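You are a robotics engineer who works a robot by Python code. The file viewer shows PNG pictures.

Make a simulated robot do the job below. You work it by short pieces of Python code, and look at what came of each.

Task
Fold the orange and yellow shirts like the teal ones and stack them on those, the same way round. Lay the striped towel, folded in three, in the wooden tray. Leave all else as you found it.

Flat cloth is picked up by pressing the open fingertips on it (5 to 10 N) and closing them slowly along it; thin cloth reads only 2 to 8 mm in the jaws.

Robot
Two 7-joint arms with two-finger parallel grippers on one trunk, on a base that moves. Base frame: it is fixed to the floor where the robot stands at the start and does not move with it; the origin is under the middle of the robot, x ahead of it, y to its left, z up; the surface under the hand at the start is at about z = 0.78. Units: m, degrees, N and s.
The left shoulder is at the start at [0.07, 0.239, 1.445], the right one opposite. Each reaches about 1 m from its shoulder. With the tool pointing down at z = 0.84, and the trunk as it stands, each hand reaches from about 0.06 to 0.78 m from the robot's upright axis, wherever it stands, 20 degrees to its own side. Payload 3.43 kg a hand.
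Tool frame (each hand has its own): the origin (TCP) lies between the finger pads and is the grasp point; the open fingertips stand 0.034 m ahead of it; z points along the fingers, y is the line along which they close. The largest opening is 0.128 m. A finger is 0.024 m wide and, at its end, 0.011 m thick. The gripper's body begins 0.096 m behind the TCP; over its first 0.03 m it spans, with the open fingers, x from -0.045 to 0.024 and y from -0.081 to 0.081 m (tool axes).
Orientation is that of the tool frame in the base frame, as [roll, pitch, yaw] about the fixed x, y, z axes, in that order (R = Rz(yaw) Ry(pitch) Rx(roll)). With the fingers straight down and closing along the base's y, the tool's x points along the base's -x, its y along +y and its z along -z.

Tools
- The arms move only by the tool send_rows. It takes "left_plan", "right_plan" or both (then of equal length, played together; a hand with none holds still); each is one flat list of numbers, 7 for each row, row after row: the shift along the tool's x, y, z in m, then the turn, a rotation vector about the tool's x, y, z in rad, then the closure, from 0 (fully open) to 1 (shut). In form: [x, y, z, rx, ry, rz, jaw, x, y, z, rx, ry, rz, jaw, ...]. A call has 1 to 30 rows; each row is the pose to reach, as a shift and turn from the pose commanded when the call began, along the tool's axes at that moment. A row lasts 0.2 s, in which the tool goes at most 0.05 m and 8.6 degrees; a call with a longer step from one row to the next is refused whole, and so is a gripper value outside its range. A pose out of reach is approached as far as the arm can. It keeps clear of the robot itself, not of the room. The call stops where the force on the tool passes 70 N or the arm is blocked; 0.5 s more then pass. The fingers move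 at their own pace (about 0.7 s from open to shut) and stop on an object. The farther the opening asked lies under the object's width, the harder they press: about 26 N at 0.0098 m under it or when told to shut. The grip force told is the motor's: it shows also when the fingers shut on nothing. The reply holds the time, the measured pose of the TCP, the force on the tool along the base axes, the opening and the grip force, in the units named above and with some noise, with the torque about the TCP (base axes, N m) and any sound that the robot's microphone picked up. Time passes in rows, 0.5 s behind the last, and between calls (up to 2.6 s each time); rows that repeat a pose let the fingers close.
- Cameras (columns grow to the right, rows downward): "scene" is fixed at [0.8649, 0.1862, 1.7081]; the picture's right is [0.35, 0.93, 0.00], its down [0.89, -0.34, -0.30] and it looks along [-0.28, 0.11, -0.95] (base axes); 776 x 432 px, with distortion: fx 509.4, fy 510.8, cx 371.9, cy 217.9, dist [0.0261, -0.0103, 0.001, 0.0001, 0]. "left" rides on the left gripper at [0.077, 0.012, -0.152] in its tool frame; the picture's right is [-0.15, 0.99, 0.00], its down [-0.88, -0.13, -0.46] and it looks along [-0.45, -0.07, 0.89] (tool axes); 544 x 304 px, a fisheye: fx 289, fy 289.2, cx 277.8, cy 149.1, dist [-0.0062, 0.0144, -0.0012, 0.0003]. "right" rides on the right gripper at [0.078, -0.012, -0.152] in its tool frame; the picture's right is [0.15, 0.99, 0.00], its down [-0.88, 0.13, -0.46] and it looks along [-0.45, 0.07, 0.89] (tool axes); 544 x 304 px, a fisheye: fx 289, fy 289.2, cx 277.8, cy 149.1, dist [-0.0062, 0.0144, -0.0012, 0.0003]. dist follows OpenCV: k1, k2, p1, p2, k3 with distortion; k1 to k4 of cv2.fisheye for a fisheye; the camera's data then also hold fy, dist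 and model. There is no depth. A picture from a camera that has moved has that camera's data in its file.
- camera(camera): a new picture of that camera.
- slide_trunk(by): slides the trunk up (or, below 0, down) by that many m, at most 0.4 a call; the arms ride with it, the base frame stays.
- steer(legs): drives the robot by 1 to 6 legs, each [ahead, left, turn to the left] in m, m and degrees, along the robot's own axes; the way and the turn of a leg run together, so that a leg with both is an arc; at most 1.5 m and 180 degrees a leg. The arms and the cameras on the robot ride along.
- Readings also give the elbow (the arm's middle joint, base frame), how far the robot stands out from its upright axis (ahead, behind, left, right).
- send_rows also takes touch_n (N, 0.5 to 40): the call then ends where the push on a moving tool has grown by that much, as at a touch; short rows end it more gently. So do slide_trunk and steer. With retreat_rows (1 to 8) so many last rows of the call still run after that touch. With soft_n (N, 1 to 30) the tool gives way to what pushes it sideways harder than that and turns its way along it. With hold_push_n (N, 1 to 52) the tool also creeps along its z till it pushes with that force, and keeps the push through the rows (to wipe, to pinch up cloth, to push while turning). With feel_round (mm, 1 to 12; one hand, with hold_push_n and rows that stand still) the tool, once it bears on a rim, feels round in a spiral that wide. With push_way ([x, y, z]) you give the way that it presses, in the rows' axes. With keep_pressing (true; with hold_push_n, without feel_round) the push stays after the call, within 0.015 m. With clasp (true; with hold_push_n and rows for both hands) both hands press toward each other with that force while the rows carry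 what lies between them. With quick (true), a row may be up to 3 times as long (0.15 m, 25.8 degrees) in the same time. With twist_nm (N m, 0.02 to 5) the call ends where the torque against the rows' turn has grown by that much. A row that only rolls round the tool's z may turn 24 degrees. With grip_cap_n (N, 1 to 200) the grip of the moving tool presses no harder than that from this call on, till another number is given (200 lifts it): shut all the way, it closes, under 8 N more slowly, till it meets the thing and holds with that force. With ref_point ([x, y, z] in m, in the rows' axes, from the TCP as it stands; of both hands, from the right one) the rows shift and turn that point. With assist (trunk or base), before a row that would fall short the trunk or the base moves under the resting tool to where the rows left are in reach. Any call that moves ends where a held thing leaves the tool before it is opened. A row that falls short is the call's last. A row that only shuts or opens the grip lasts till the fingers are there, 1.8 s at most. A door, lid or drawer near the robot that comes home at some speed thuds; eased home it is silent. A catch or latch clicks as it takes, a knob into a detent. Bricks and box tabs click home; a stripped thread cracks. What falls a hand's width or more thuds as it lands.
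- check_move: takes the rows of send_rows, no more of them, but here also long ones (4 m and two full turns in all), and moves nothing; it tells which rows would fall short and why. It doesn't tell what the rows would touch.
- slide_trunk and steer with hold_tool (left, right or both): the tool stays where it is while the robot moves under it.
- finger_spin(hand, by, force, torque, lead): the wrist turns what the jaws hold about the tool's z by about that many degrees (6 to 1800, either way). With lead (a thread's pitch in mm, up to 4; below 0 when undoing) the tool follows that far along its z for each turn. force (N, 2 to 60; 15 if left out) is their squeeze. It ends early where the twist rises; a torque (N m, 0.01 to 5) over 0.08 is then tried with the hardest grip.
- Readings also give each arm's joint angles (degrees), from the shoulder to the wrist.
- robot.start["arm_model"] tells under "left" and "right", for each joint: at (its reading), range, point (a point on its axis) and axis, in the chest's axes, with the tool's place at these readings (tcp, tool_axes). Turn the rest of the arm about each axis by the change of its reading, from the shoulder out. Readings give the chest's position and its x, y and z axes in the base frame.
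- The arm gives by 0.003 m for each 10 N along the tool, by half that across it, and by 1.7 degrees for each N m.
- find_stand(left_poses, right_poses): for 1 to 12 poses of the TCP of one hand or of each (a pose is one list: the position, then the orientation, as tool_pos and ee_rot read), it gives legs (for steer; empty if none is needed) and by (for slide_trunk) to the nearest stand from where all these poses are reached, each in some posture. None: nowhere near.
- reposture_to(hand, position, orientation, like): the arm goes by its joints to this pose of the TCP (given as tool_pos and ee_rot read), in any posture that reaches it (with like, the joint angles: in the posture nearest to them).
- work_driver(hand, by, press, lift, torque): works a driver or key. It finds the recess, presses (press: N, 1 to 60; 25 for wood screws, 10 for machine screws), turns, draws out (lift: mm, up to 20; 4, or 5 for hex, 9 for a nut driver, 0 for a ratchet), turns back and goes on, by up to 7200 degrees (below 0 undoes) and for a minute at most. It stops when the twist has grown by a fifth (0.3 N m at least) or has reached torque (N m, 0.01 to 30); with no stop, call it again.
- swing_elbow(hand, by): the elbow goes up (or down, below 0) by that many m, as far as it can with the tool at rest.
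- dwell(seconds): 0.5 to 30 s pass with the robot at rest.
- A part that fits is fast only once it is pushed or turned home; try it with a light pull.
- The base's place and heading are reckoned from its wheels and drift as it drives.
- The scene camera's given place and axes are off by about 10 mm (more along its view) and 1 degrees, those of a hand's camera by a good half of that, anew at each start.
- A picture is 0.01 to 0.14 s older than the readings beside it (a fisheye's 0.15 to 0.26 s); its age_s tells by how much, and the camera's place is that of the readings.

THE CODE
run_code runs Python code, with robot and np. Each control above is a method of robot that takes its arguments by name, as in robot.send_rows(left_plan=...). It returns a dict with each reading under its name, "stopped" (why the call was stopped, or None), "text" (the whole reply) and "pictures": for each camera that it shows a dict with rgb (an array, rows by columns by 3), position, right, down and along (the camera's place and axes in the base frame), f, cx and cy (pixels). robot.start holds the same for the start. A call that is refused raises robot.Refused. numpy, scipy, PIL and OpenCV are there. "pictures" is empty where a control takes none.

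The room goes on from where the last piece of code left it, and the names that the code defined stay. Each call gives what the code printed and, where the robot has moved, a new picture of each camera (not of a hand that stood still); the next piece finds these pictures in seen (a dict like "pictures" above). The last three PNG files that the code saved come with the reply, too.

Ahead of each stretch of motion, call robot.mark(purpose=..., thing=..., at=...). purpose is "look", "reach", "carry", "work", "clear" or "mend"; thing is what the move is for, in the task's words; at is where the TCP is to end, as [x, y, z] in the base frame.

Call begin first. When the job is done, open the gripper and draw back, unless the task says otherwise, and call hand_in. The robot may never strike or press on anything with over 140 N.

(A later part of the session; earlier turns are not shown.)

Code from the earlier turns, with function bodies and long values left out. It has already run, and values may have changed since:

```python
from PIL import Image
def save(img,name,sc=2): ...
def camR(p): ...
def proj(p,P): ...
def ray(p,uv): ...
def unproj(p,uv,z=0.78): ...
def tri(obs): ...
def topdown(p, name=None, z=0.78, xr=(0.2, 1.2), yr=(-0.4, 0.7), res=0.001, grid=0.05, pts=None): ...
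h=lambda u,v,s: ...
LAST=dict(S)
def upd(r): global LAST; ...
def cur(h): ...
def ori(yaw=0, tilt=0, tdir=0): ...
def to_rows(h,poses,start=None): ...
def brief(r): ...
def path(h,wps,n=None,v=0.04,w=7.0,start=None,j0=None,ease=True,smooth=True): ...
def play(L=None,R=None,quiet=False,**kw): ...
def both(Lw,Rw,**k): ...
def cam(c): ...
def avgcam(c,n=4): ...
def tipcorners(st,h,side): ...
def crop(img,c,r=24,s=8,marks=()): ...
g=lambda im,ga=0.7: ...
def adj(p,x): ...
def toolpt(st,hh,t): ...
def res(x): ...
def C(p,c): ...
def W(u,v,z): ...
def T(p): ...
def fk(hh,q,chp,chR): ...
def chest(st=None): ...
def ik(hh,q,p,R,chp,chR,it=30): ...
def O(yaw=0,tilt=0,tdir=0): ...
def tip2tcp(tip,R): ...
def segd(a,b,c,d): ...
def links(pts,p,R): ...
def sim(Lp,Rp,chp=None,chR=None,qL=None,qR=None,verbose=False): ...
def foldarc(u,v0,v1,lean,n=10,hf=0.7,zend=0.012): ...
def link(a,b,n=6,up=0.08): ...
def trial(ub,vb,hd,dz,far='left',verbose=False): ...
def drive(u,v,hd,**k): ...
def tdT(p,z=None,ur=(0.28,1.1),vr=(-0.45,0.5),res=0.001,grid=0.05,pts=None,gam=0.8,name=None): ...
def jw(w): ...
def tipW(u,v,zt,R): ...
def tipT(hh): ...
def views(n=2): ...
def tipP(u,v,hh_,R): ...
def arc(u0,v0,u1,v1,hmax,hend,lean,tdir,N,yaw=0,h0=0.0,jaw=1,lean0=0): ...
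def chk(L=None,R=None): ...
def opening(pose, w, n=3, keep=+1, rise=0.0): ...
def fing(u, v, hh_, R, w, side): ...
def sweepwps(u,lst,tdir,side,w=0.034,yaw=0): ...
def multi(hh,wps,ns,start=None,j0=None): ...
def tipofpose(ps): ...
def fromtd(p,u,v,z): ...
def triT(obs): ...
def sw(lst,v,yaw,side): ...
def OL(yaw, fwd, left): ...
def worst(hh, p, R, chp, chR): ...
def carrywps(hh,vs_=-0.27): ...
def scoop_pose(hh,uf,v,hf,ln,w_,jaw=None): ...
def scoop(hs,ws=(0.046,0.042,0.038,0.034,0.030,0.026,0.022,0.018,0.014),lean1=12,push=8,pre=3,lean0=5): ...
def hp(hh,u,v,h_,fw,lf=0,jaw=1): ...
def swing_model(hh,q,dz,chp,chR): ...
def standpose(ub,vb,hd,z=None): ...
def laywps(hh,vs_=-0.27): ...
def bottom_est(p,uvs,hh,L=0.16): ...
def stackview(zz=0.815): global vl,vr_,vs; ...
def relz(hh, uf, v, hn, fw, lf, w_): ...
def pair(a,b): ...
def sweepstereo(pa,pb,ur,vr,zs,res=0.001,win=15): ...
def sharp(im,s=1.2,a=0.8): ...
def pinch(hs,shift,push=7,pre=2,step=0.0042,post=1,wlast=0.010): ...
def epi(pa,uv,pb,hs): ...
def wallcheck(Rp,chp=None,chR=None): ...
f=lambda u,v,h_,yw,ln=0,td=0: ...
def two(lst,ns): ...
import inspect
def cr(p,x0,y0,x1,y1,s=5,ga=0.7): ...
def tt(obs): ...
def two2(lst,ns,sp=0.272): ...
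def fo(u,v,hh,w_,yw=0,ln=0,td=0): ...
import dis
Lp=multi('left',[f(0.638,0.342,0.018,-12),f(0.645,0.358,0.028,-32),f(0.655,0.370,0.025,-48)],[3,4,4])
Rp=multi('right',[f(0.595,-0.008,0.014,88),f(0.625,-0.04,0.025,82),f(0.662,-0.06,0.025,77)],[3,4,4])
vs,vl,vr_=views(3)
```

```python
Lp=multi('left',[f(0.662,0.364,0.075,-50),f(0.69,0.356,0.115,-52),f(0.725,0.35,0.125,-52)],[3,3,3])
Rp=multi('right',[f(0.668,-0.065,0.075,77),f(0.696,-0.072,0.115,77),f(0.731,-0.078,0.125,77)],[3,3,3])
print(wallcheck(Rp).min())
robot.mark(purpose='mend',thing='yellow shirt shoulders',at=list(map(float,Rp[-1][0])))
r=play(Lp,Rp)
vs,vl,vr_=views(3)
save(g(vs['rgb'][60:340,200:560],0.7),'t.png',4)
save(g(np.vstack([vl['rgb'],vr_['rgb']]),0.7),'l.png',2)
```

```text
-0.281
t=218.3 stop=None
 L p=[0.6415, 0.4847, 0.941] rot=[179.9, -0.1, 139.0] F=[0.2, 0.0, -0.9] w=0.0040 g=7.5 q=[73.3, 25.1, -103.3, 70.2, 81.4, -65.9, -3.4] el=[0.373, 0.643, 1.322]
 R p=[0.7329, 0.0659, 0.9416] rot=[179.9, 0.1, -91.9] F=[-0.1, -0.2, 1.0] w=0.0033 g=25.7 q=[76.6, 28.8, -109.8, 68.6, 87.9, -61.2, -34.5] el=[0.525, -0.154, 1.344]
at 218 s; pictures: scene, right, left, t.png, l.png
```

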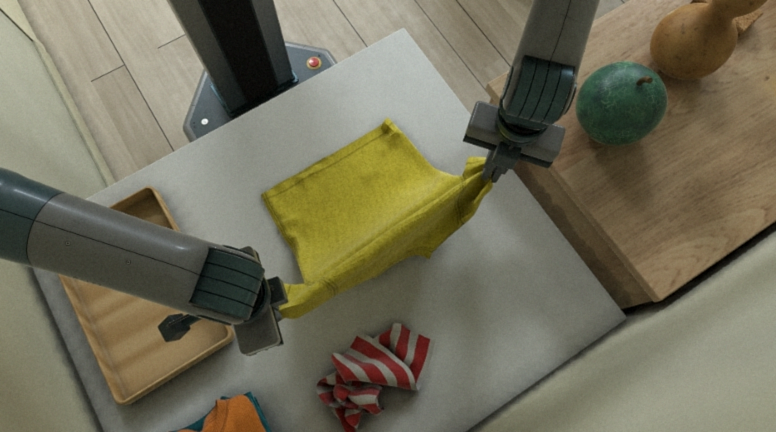

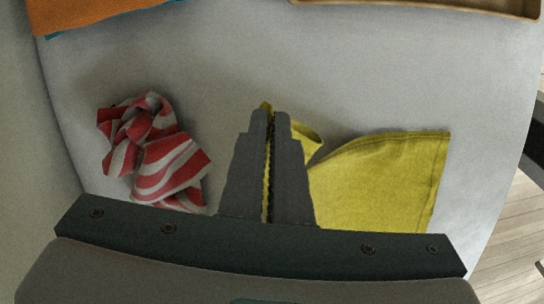

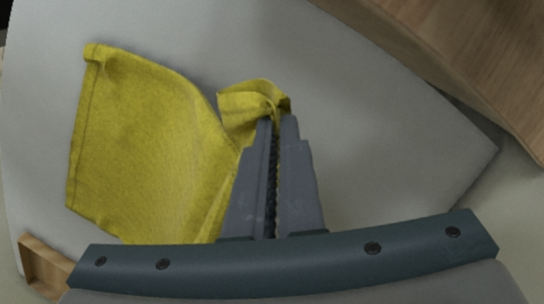

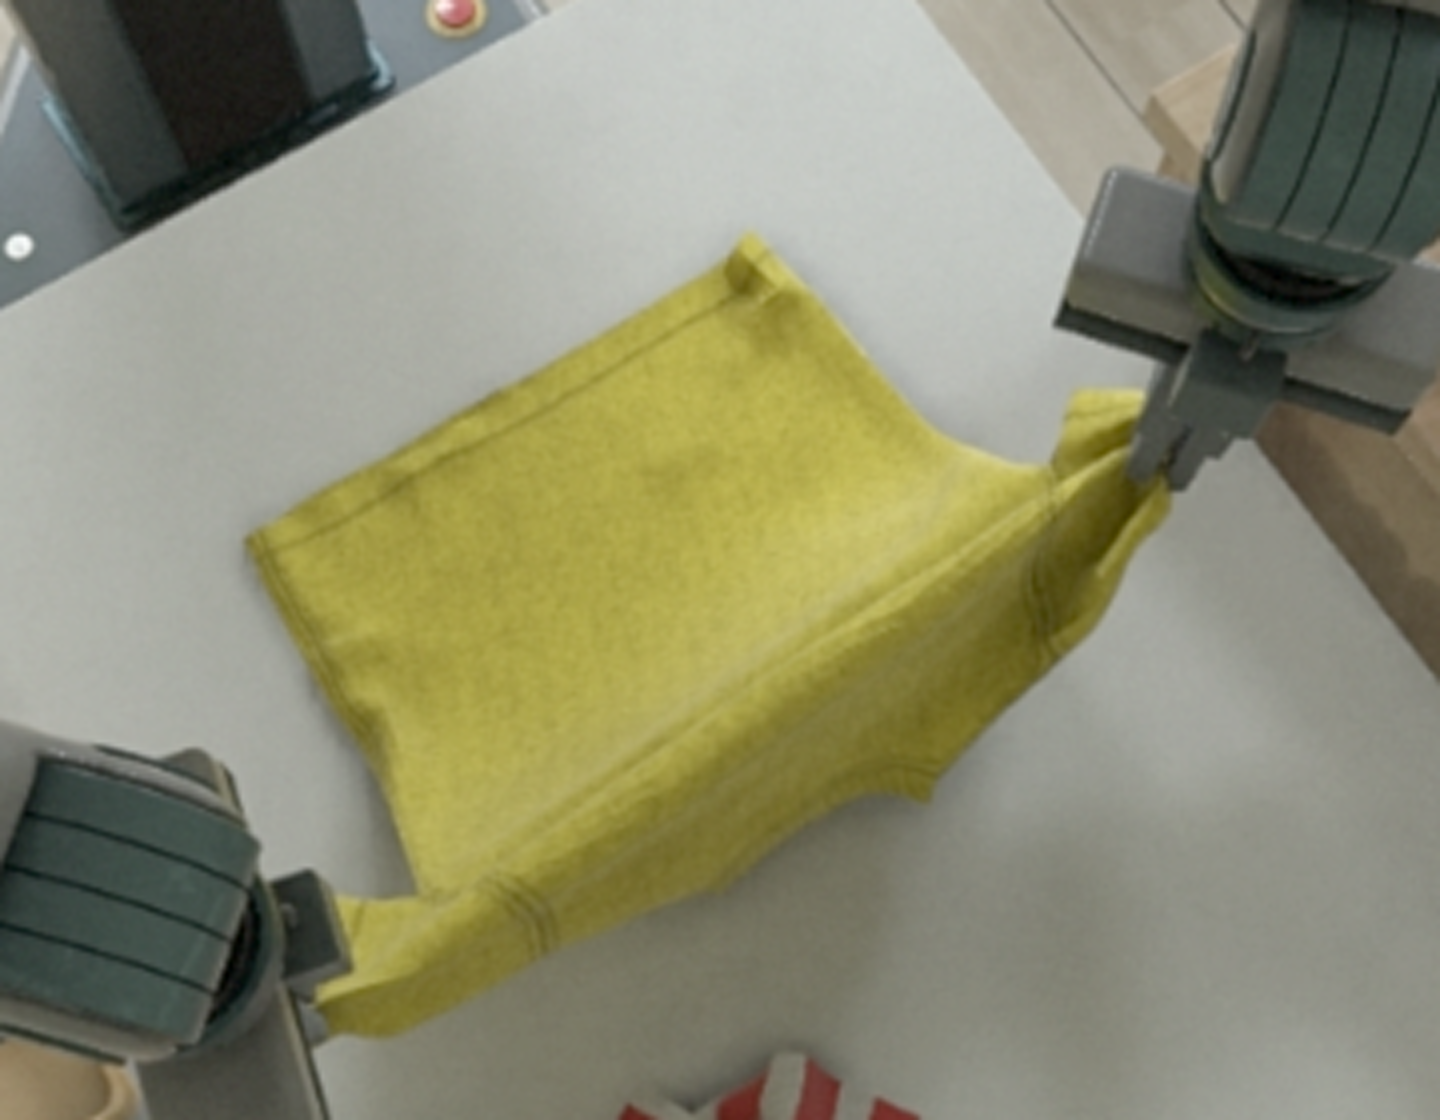

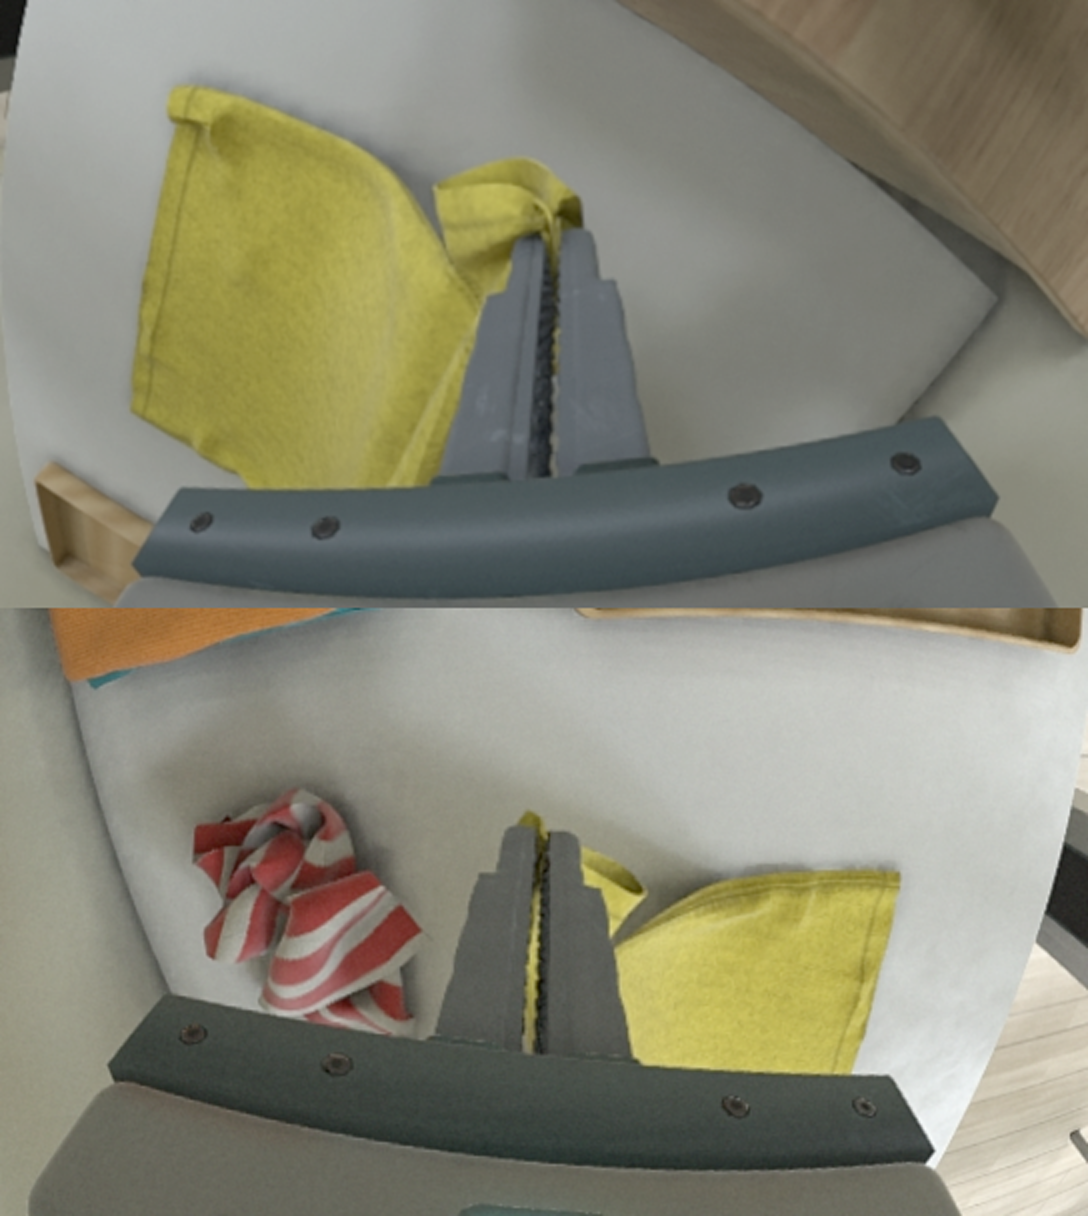

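```python
lst=[(0.755,0.125),(0.738,0.088),(0.703,0.048),(0.672,0.012)]
Lp=multi('left',[f(u,0.349,hh,-52) for u,hh in lst],[2,3,3,4])
Rp=multi('right',[f(u+0.004,-0.078,hh,75) for u,hh in lst],[2,3,3,4])
print(wallcheck(Rp).min())
robot.mark(purpose='mend',thing='yellow shirt shoulders',at=list(map(float,Rp[-1][0])))
r=play(Lp,Rp)
vs,vl,vr_=views(3)
tdT(vs,ur=(0.3,0.9),vr=(-0.15,0.47),res=0.0006,name='t.png')
save(g(np.vstack([vl['rgb'],vr_['rgb']]),0.7),'l.png',2)
```

```text
-0.253
t=221.4 stop=None
 L p=[0.5913, 0.4738, 0.829] rot=[179.8, 0.0, 139.5] F=[0.2, -0.4, 0.5] w=0.0040 g=7.4 q=[63.9, 23.6, -106.0, 67.2, 75.0, -57.1, 0.0] el=[0.353, 0.6281, 1.257]
 R p=[0.678, 0.0561, 0.8285] rot=[-179.9, 0.1, -93.6] F=[0.5, 0.2, 0.6] w=0.0033 g=26.3 q=[66.8, 27.6, -112.2, 66.9, 81.1, -52.0, -28.6] el=[0.504, -0.15, 1.278]
at 221 s; pictures: scene, right, left, t.png, l.png
```

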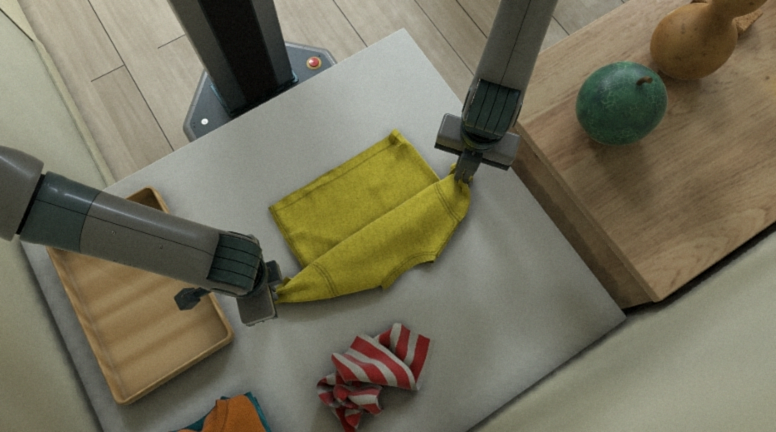

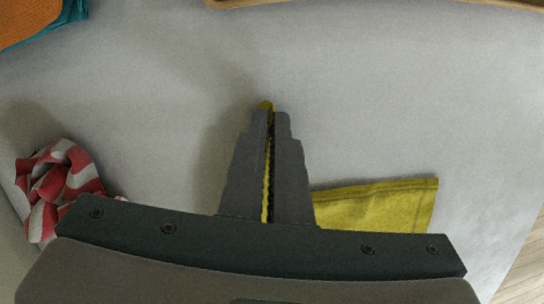

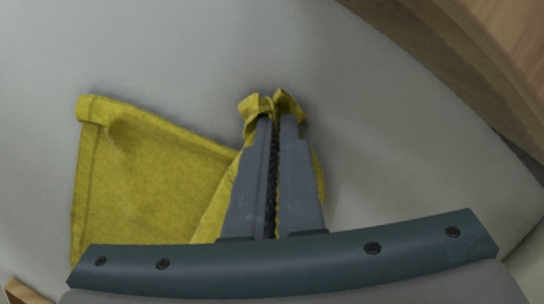

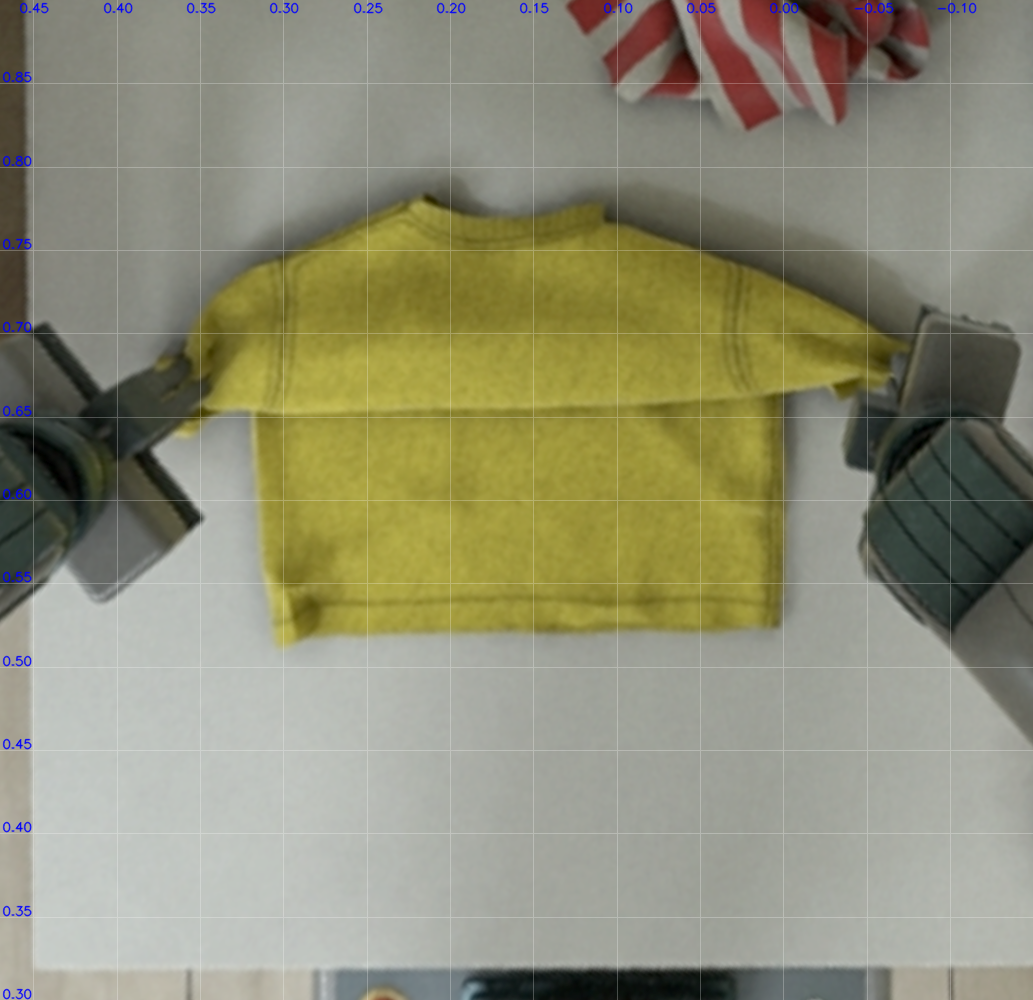

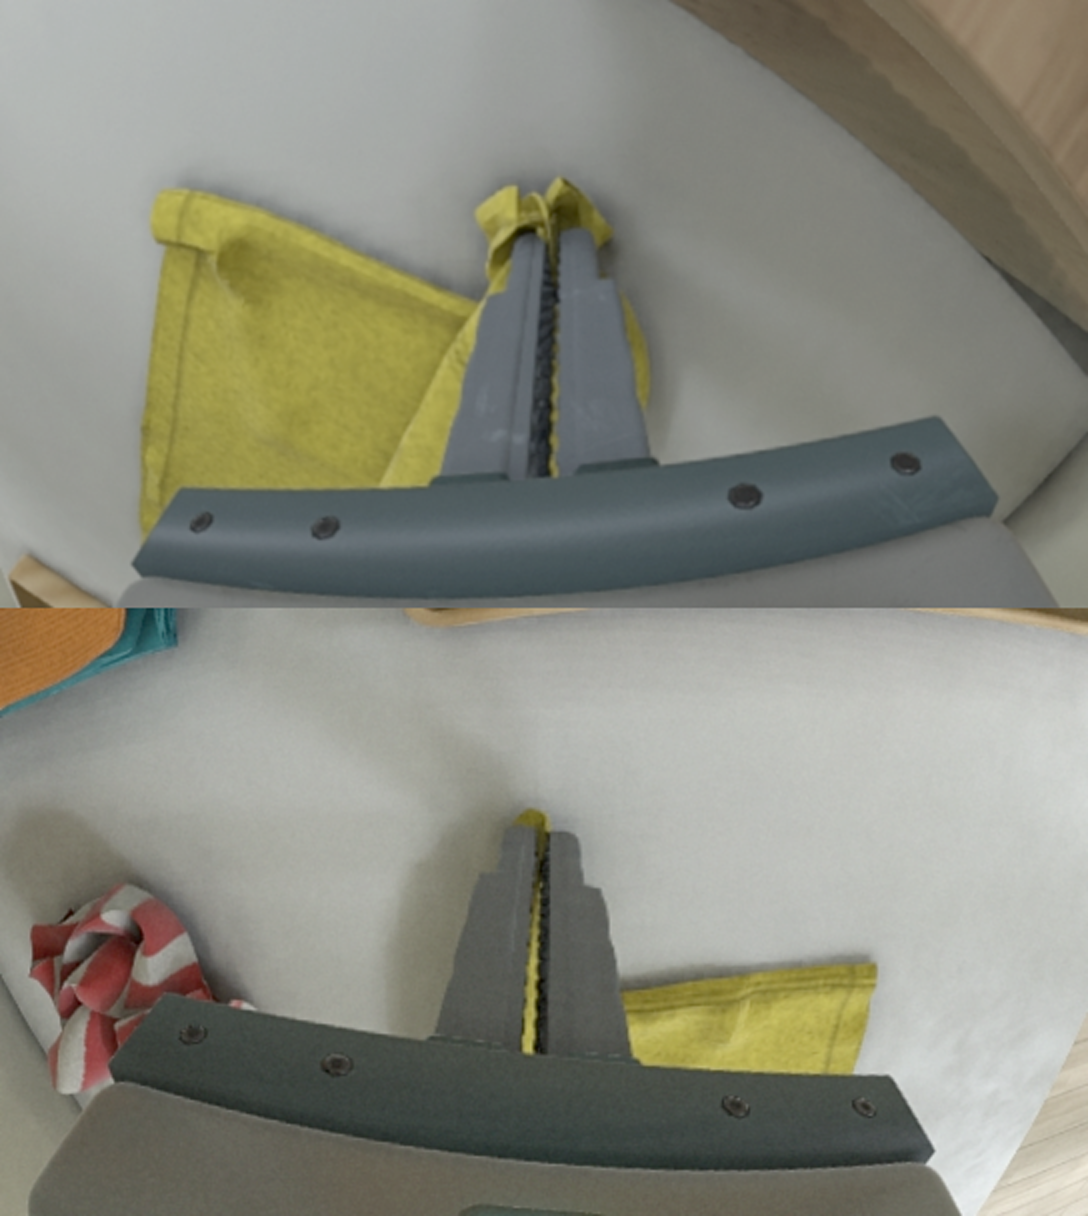

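```python
Lp=[fo(0.672,0.349,0.009,0.012,-52),fo(0.672,0.349,0.008,0.024,-52),fo(0.672,0.349,0.012,0.032,-52)]
Lp+=multi('left',[fo(0.668,0.347,0.045,0.032,-48),fo(0.60,0.31,0.062,0.032,-22),fo(0.541,0.283,0.03,0.03,0)],[2,5,5],start=Lp[-1][:2],j0=Lp[-1][2])
Rp=[fo(0.676,-0.078,0.009,0.012,75),fo(0.676,-0.078,0.008,0.024,75),fo(0.676,-0.078,0.012,0.032,75)]
Rp+=multi('right',[fo(0.672,-0.075,0.045,0.034,70),fo(0.60,-0.02,0.062,0.034,35),fo(0.542,0.025,0.03,0.034,0)],[2,5,5],start=Rp[-1][:2],j0=Rp[-1][2])
print(wallcheck(Rp).min())
robot.mark(purpose='reach',thing='yellow shirt hem corners',at=list(map(float,Rp[-1][0])))
r=play(Lp,Rp)
vs,vl,vr_=views(3)
tdT(vs,ur=(0.3,0.9),vr=(-0.15,0.47),res=0.0006,name='t.png')
a=tdT(vl,z=0.781,ur=(0.48,0.60),vr=(0.22,0.35),res=0.0002,grid=0.02);b=tdT(vr_,z=0.781,ur=(0.48,0.60),vr=(-0.04,0.09),res=0.0002,grid=0.02)
Image.fromarray(np.hstack([a,b])).save('a.png')
```

```text
-0.283
t=224.9 stop=None
 L p=[0.4742, 0.3837, 0.8467] rot=[-179.8, 0.1, -168.8] F=[0.5, 0.0, 0.1] w=0.0320 g=0.1 q=[58.9, 27.5, -103.4, 94.9, 57.4, -66.8, 77.6] el=[0.322, 0.65, 1.233]
 R p=[0.5262, 0.131, 0.8471] rot=[-179.8, -0.3, -168.7] F=[0.8, -0.5, 1.0] w=0.0323 g=0.0 q=[62.2, 28.9, -108.2, 95.2, 59.7, -63.4, 77.7] el=[0.49, -0.161, 1.252]
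at 225 s; pictures: scene, right, left, t.png, a.png
```

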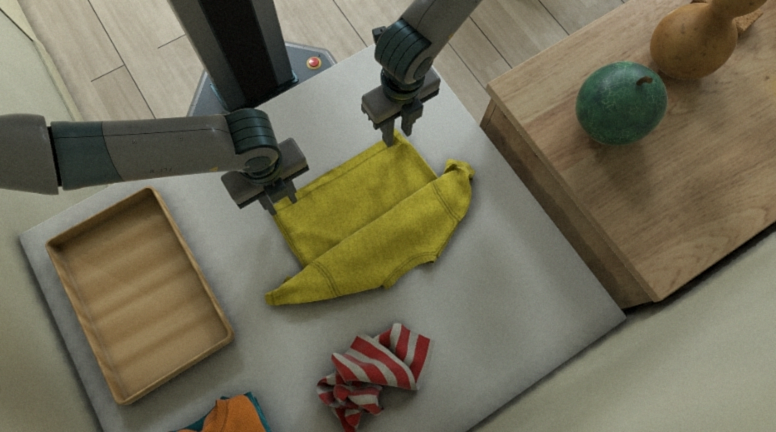

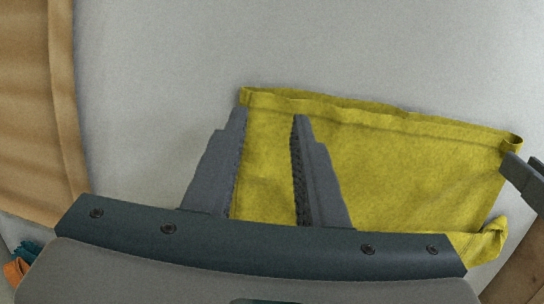

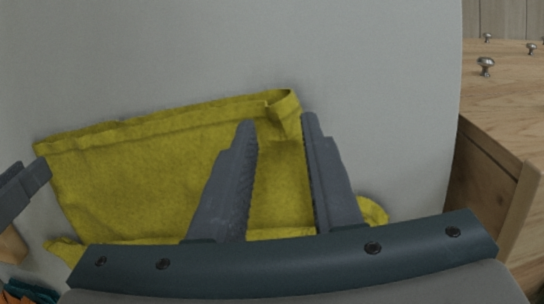

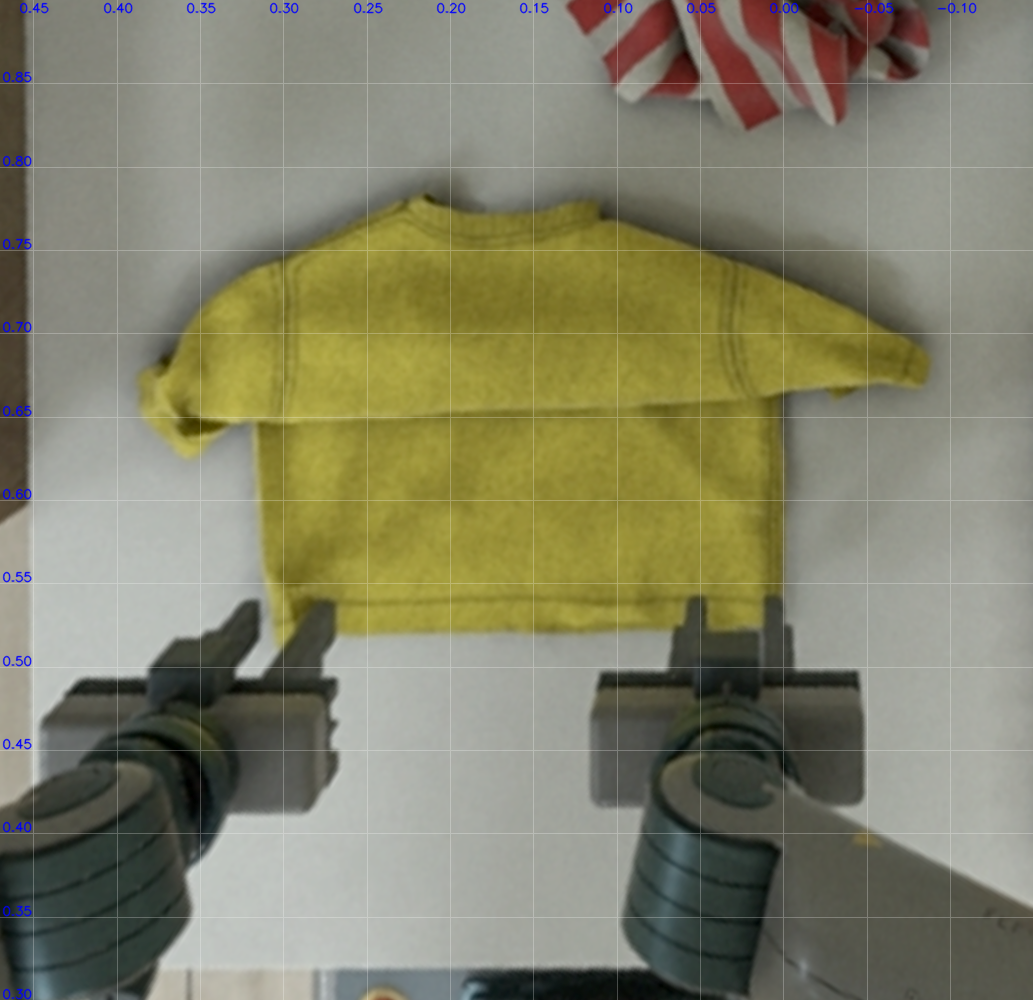

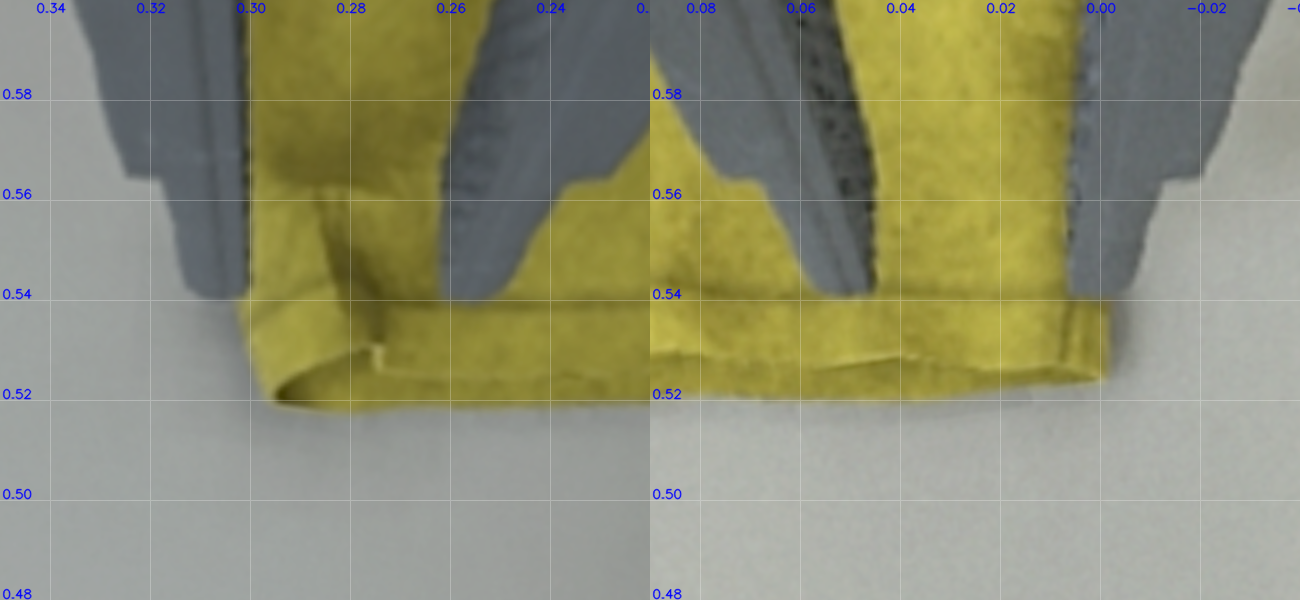

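```python
Lp=multi('left',[fo(0.540,0.277,0.012,0.032),fo(0.540,0.277,0.0005,0.032)],[2,2])
Rp=multi('right',[fo(0.541,0.022,0.012,0.034),fo(0.541,0.022,0.0005,0.034)],[2,2])
robot.mark(purpose='reach',thing='yellow shirt hem corners',at=list(map(float,Rp[-1][0])))
r=play(Lp,Rp,quiet=True)
r=pinch(['left','right'],{'left':[0,-0.015,0],'right':[0,0.017,0]},push=7)
ok=min(LAST['left_gripper_width'],LAST['right_gripper_width'])>0.002
if ok:
    vL=tipT('left')[1]; vR=tipT('right')[1]
    lst=[(0.53,0.012,0.0),(0.47,0.018,0.004),(0.40,0.014,0.009),(0.372,0.010,0.010)]
    Lp=multi('left',[f(u,vL+dv+0.002,hh,0) for u,hh,dv in lst],[2,4,4,3]); Rp=multi('right',[f(u+0.002,vR+dv-0.002,hh,0) for u,hh,dv in lst],[2,4,4,3])
    print(wallcheck(Rp).min())
    robot.mark(purpose='work',thing='yellow shirt hem',at=list(map(float,Rp[-1][0])))
    r=play(Lp,Rp)
vs,vl,vr_=views(3)
tdT(vs,ur=(0.28,0.88),vr=(-0.15,0.47),res=0.0006,name='t.png')
```

```text
t=228.5 stop=None
 L p=[0.4787, 0.3643, 0.8164] rot=[-179.9, -0.1, -168.8] F=[-0.5, 2.7, 8.1] w=0.0043 g=7.9 q=[56.7, 23.5, -104.2, 88.7, 56.9, -64.6, 76.8] el=[0.328, 0.623, 1.215]
 R p=[0.5229, 0.1434, 0.8165] rot=[179.9, 0.3, -168.8] F=[0.6, -2.4, 6.5] w=0.0040 g=26.1 q=[59.0, 26.3, -107.8, 90.3, 57.6, -61.3, 77.1] el=[0.482, -0.144, 1.23]
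left tip [ 5.407e-01  2.634e-01 -1.000e-04]
right tip [0.541  0.0382 0.    ]
-0.281
t=231.7 stop=None
 L p=[0.3111, 0.3414, 0.8237] rot=[179.8, 0.1, -168.4] F=[0.7, 0.3, 0.2] w=0.0040 g=6.8 q=[48.8, 29.5, -109.3, 113.4, 38.7, -73.9, 98.8] el=[0.271, 0.654, 1.18]
 R p=[0.3577, 0.1192, 0.8245] rot=[179.9, -0.4, -168.8] F=[0.5, -0.5, 0.9] w=0.0040 g=25.6 q=[51.3, 30.2, -112.1, 113.6, 39.9, -71.3, 99.2] el=[0.445, -0.18, 1.193]
at 232 s; pictures: scene, right, left, t.png
```

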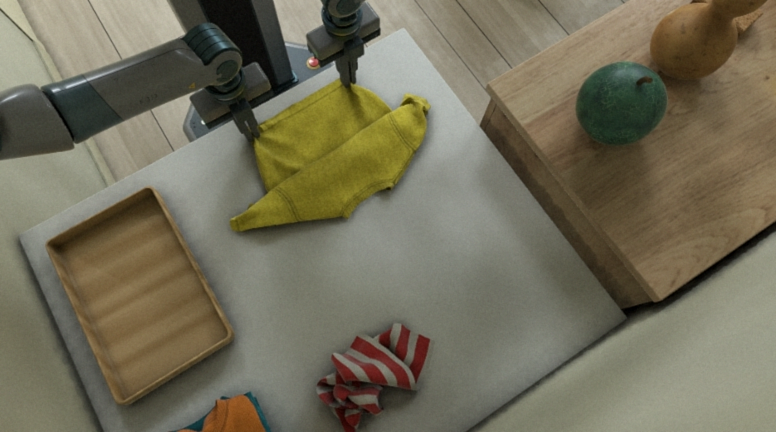

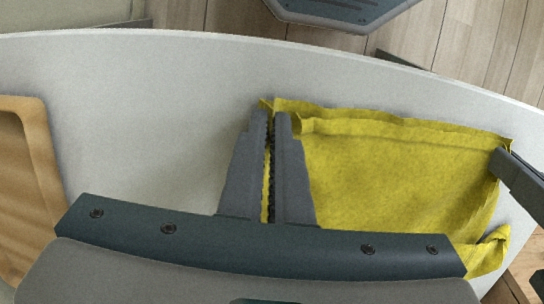

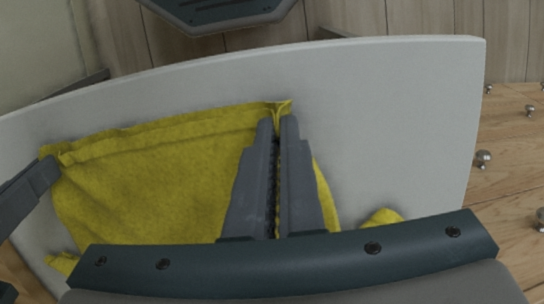

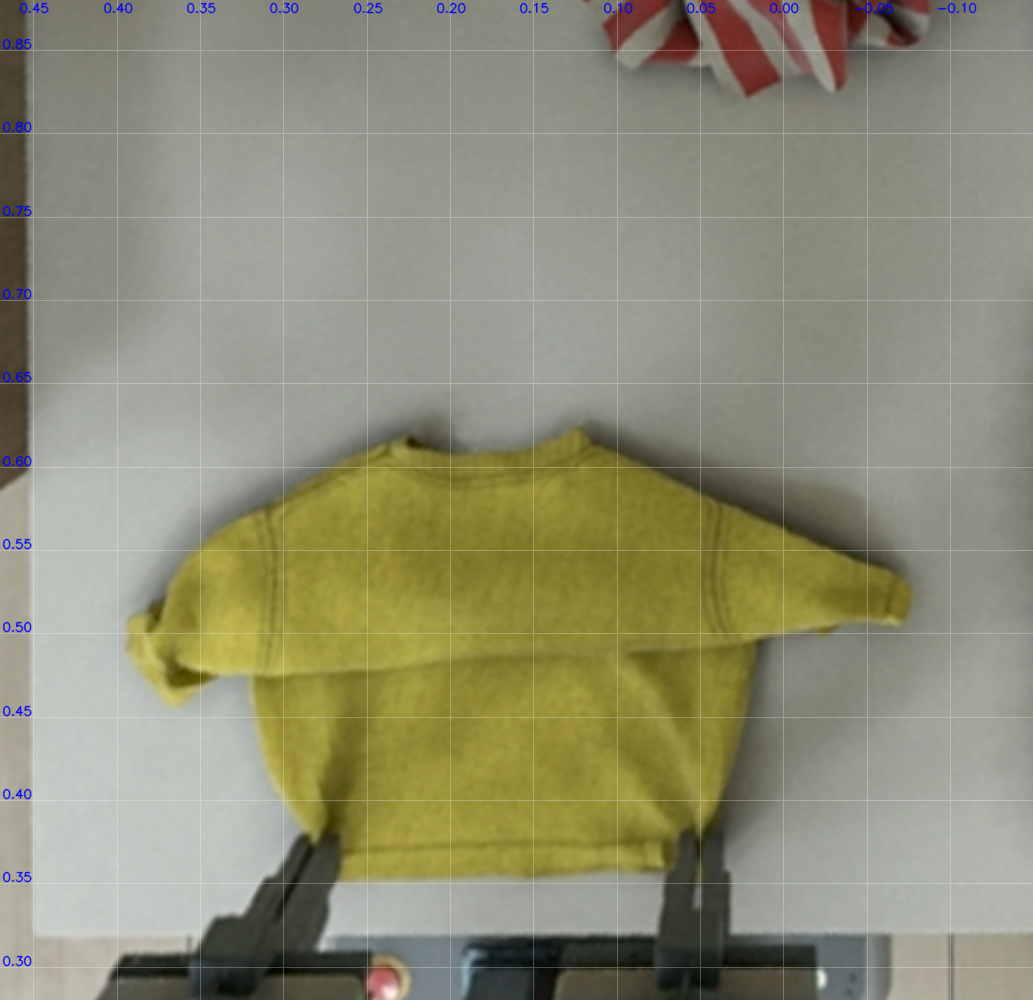

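```python
pl=f(0.372,tipT('left')[1],0.005,0); pr=f(0.374,tipT('right')[1],0.005,0)
Lp=[pl]+opening(pl,0.034,keep=-1); Rp=[pr]+opening(pr,0.034,keep=1)
vL=T(Lp[-1][0])[1]; vR=T(Rp[-1][0])[1]
Lp+=multi('left',[fo(0.374,vL,0.035,0.034),fo(0.47,0.292,0.065,0.032),fo(0.569,0.291,0.035,0.03)],[2,4,4],start=Lp[-1][:2],j0=Lp[-1][2])
Rp+=multi('right',[fo(0.376,vR,0.035,0.034),fo(0.47,0.042,0.065,0.032),fo(0.570,0.055,0.035,0.03)],[2,4,4],start=Rp[-1][:2],j0=Rp[-1][2])
print(wallcheck(Rp).min())
robot.mark(purpose='mend',thing='yellow shirt shoulders',at=list(map(float,Rp[-1][0])))
r=play(Lp,Rp)
vs,vl,vr_=views(3)
tdT(vs,ur=(0.28,0.88),vr=(-0.15,0.47),res=0.0006,name='t.png')
a=tdT(vl,z=0.787,ur=(0.46,0.64),vr=(0.2,0.41),res=0.0003,grid=0.02);b=tdT(vr_,z=0.787,ur=(0.46,0.64),vr=(-0.08,0.13),res=0.0003,grid=0.02)
Image.fromarray(np.hstack([a,b])).save('a.png')
```

```text
-0.299
t=235.8 stop=None
 L p=[0.5008, 0.3968, 0.8513] rot=[-179.8, -0.3, -168.8] F=[0.2, -0.3, -0.1] w=0.0314 g=0.0 q=[60.1, 27.1, -102.4, 90.5, 60.8, -66.0, 72.7] el=[0.328, 0.648, 1.24]
 R p=[0.5482, 0.1659, 0.8516] rot=[179.9, 0.2, -168.4] F=[-0.9, -0.4, 0.7] w=0.0314 g=0.1 q=[62.3, 24.7, -105.8, 89.8, 61.8, -64.3, 74.9] el=[0.495, -0.13, 1.249]
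at 236 s; pictures: scene, right, left, t.png, a.png
```

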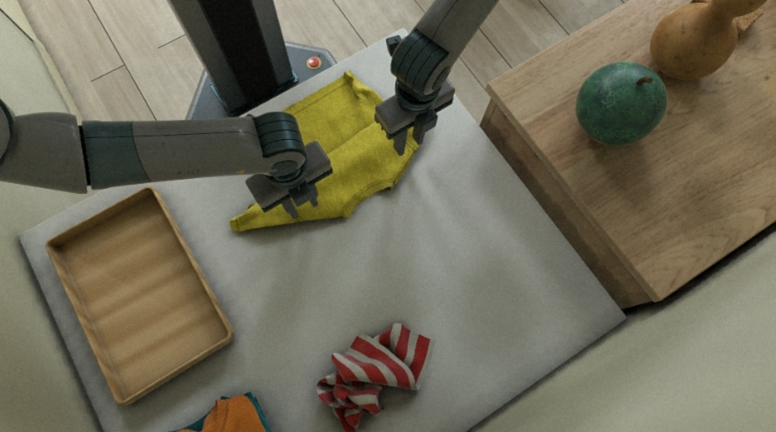

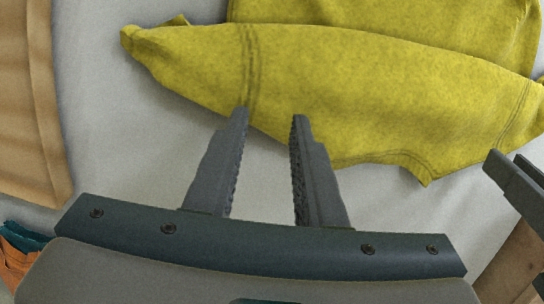

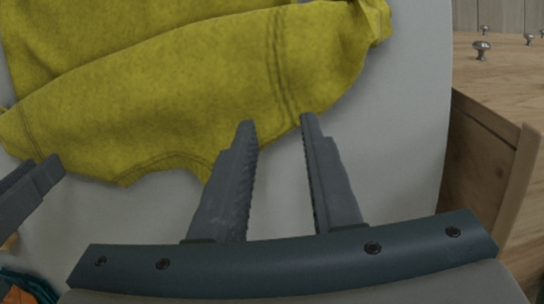

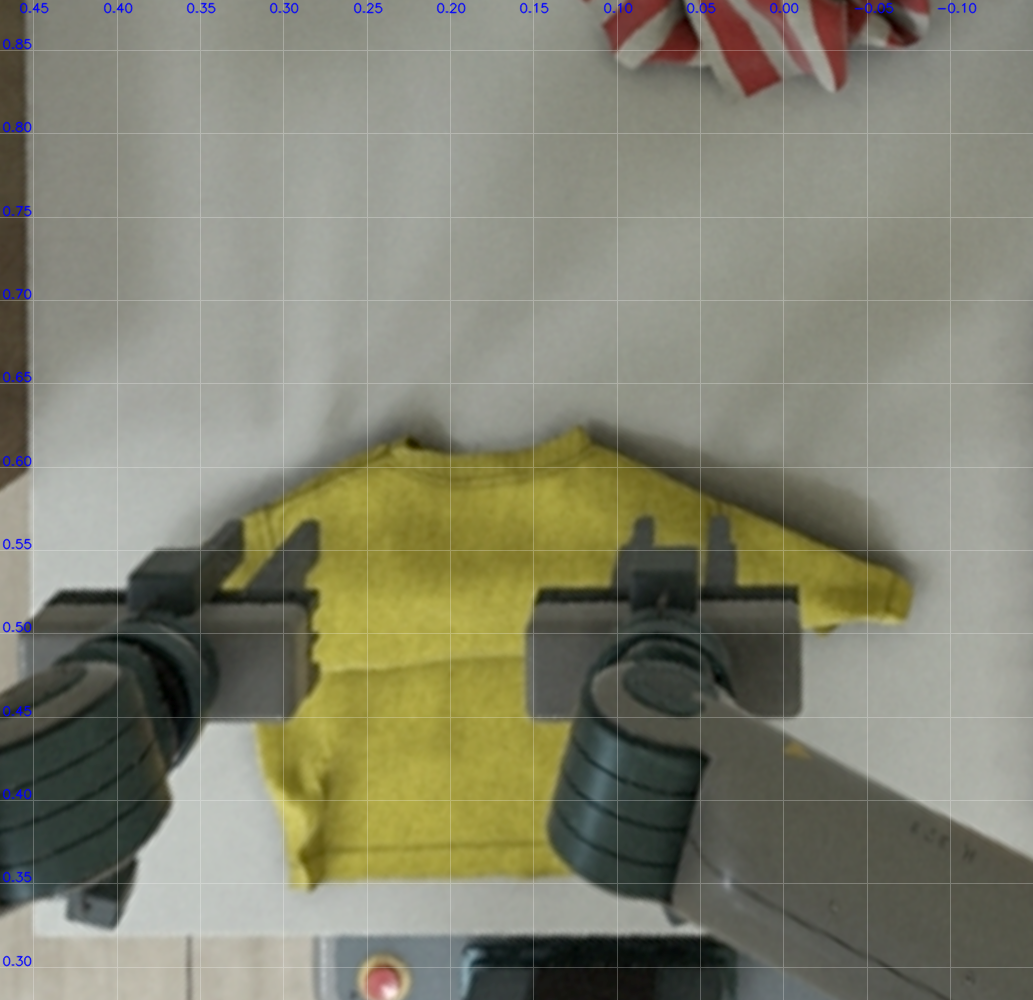

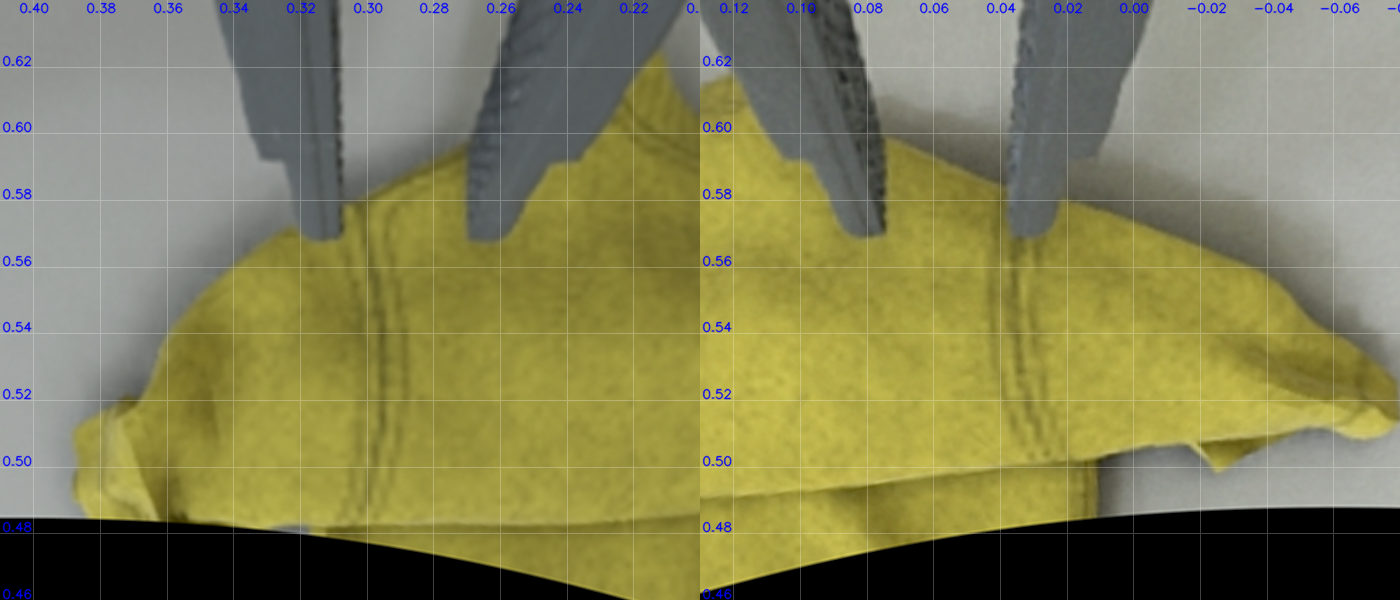

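```python
Lp=multi('left',[fo(0.568,0.287,0.015,0.03),fo(0.568,0.287,0.003,0.03)],[2,2])
Rp=multi('right',[fo(0.571,0.054,0.015,0.03),fo(0.571,0.054,0.003,0.03)],[2,2])
robot.mark(purpose='mend',thing='yellow shirt shoulders',at=list(map(float,Rp[-1][0])))
r=play(Lp,Rp)
r=pinch(['left','right'],{'left':[0,-0.013,0],'right':[0,0.013,0]},push=6)
ok=min(LAST['left_gripper_width'],LAST['right_gripper_width'])>0.002
if ok:
    vL=tipT('left')[1]; vR=tipT('right')[1]
    lst=[(0.57,0.035,0.0),(0.595,0.075,-0.002),(0.645,0.095,-0.005)]
    Lp=multi('left',[f(u,vL+dv+0.003,hh,0) for u,hh,dv in lst],[2,3,3]); Rp=multi('right',[f(u+0.002,vR+dv-0.003,hh,0) for u,hh,dv in lst],[2,3,3])
    print(wallcheck(Rp).min())
    robot.mark(purpose='mend',thing='yellow shirt shoulders',at=list(map(float,Rp[-1][0])))
    r=play(Lp,Rp)
vs,vl,vr_=views(3)
tdT(vs,ur=(0.28,0.88),vr=(-0.15,0.47),res=0.0006,name='t.png')
save(g(np.vstack([vl['rgb'],vr_['rgb']]),0.7),'l.png',2)
```

```text
t=237.4 stop=None
 L p=[0.501, 0.3925, 0.8199] rot=[180.0, 0.3, -168.8] F=[0.7, 0.5, 0.2] w=0.0304 g=0.1 q=[58.0, 24.9, -103.7, 85.9, 59.2, -63.0, 72.2] el=[0.328, 0.633, 1.225]
 R p=[0.5495, 0.1652, 0.8205] rot=[179.9, -0.1, -168.5] F=[0.1, -0.2, 2.6] w=0.0281 g=0.0 q=[59.5, 23.2, -105.9, 84.5, 61.2, -61.8, 72.5] el=[0.487, -0.121, 1.231]
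t=239.6 stop=None
 L p=[0.5038, 0.3801, 0.8166] rot=[179.8, 0.1, -168.8] F=[0.1, 2.7, 5.2] w=0.0033 g=8.0 q=[57.5, 23.1, -103.4, 84.2, 59.3, -63.5, 72.3] el=[0.333, 0.621, 1.22]
 R p=[0.5471, 0.1773, 0.8193] rot=[-179.8, 0.0, -168.6] F=[0.3, -2.9, 7.0] w=0.0040 g=7.8 q=[59.2, 21.5, -105.6, 83.4, 61.0, -62.5, 73.0] el=[0.487, -0.109, 1.227]
left tip [5.686e-01 2.741e-01 1.000e-04]
right tip [0.5712 0.0665 0.0028]
-0.226
t=241.8 stop=None
 L p=[0.5786, 0.3931, 0.9095] rot=[-179.9, 0.2, -168.8] F=[0.6, -0.1, -0.3] w=0.0033 g=8.0 q=[66.1, 23.2, -98.6, 82.9, 68.9, -69.9, 65.2] el=[0.363, 0.627, 1.274]
 R p=[0.623, 0.185, 0.9098] rot=[-179.9, -0.1, -168.6] F=[-0.6, -0.4, -0.3] w=0.0040 g=8.1 q=[67.6, 22.4, -101.0, 81.9, 70.7, -68.6, 65.1] el=[0.515, -0.109, 1.282]
at 242 s; pictures: scene, right, left, t.png, l.png
```

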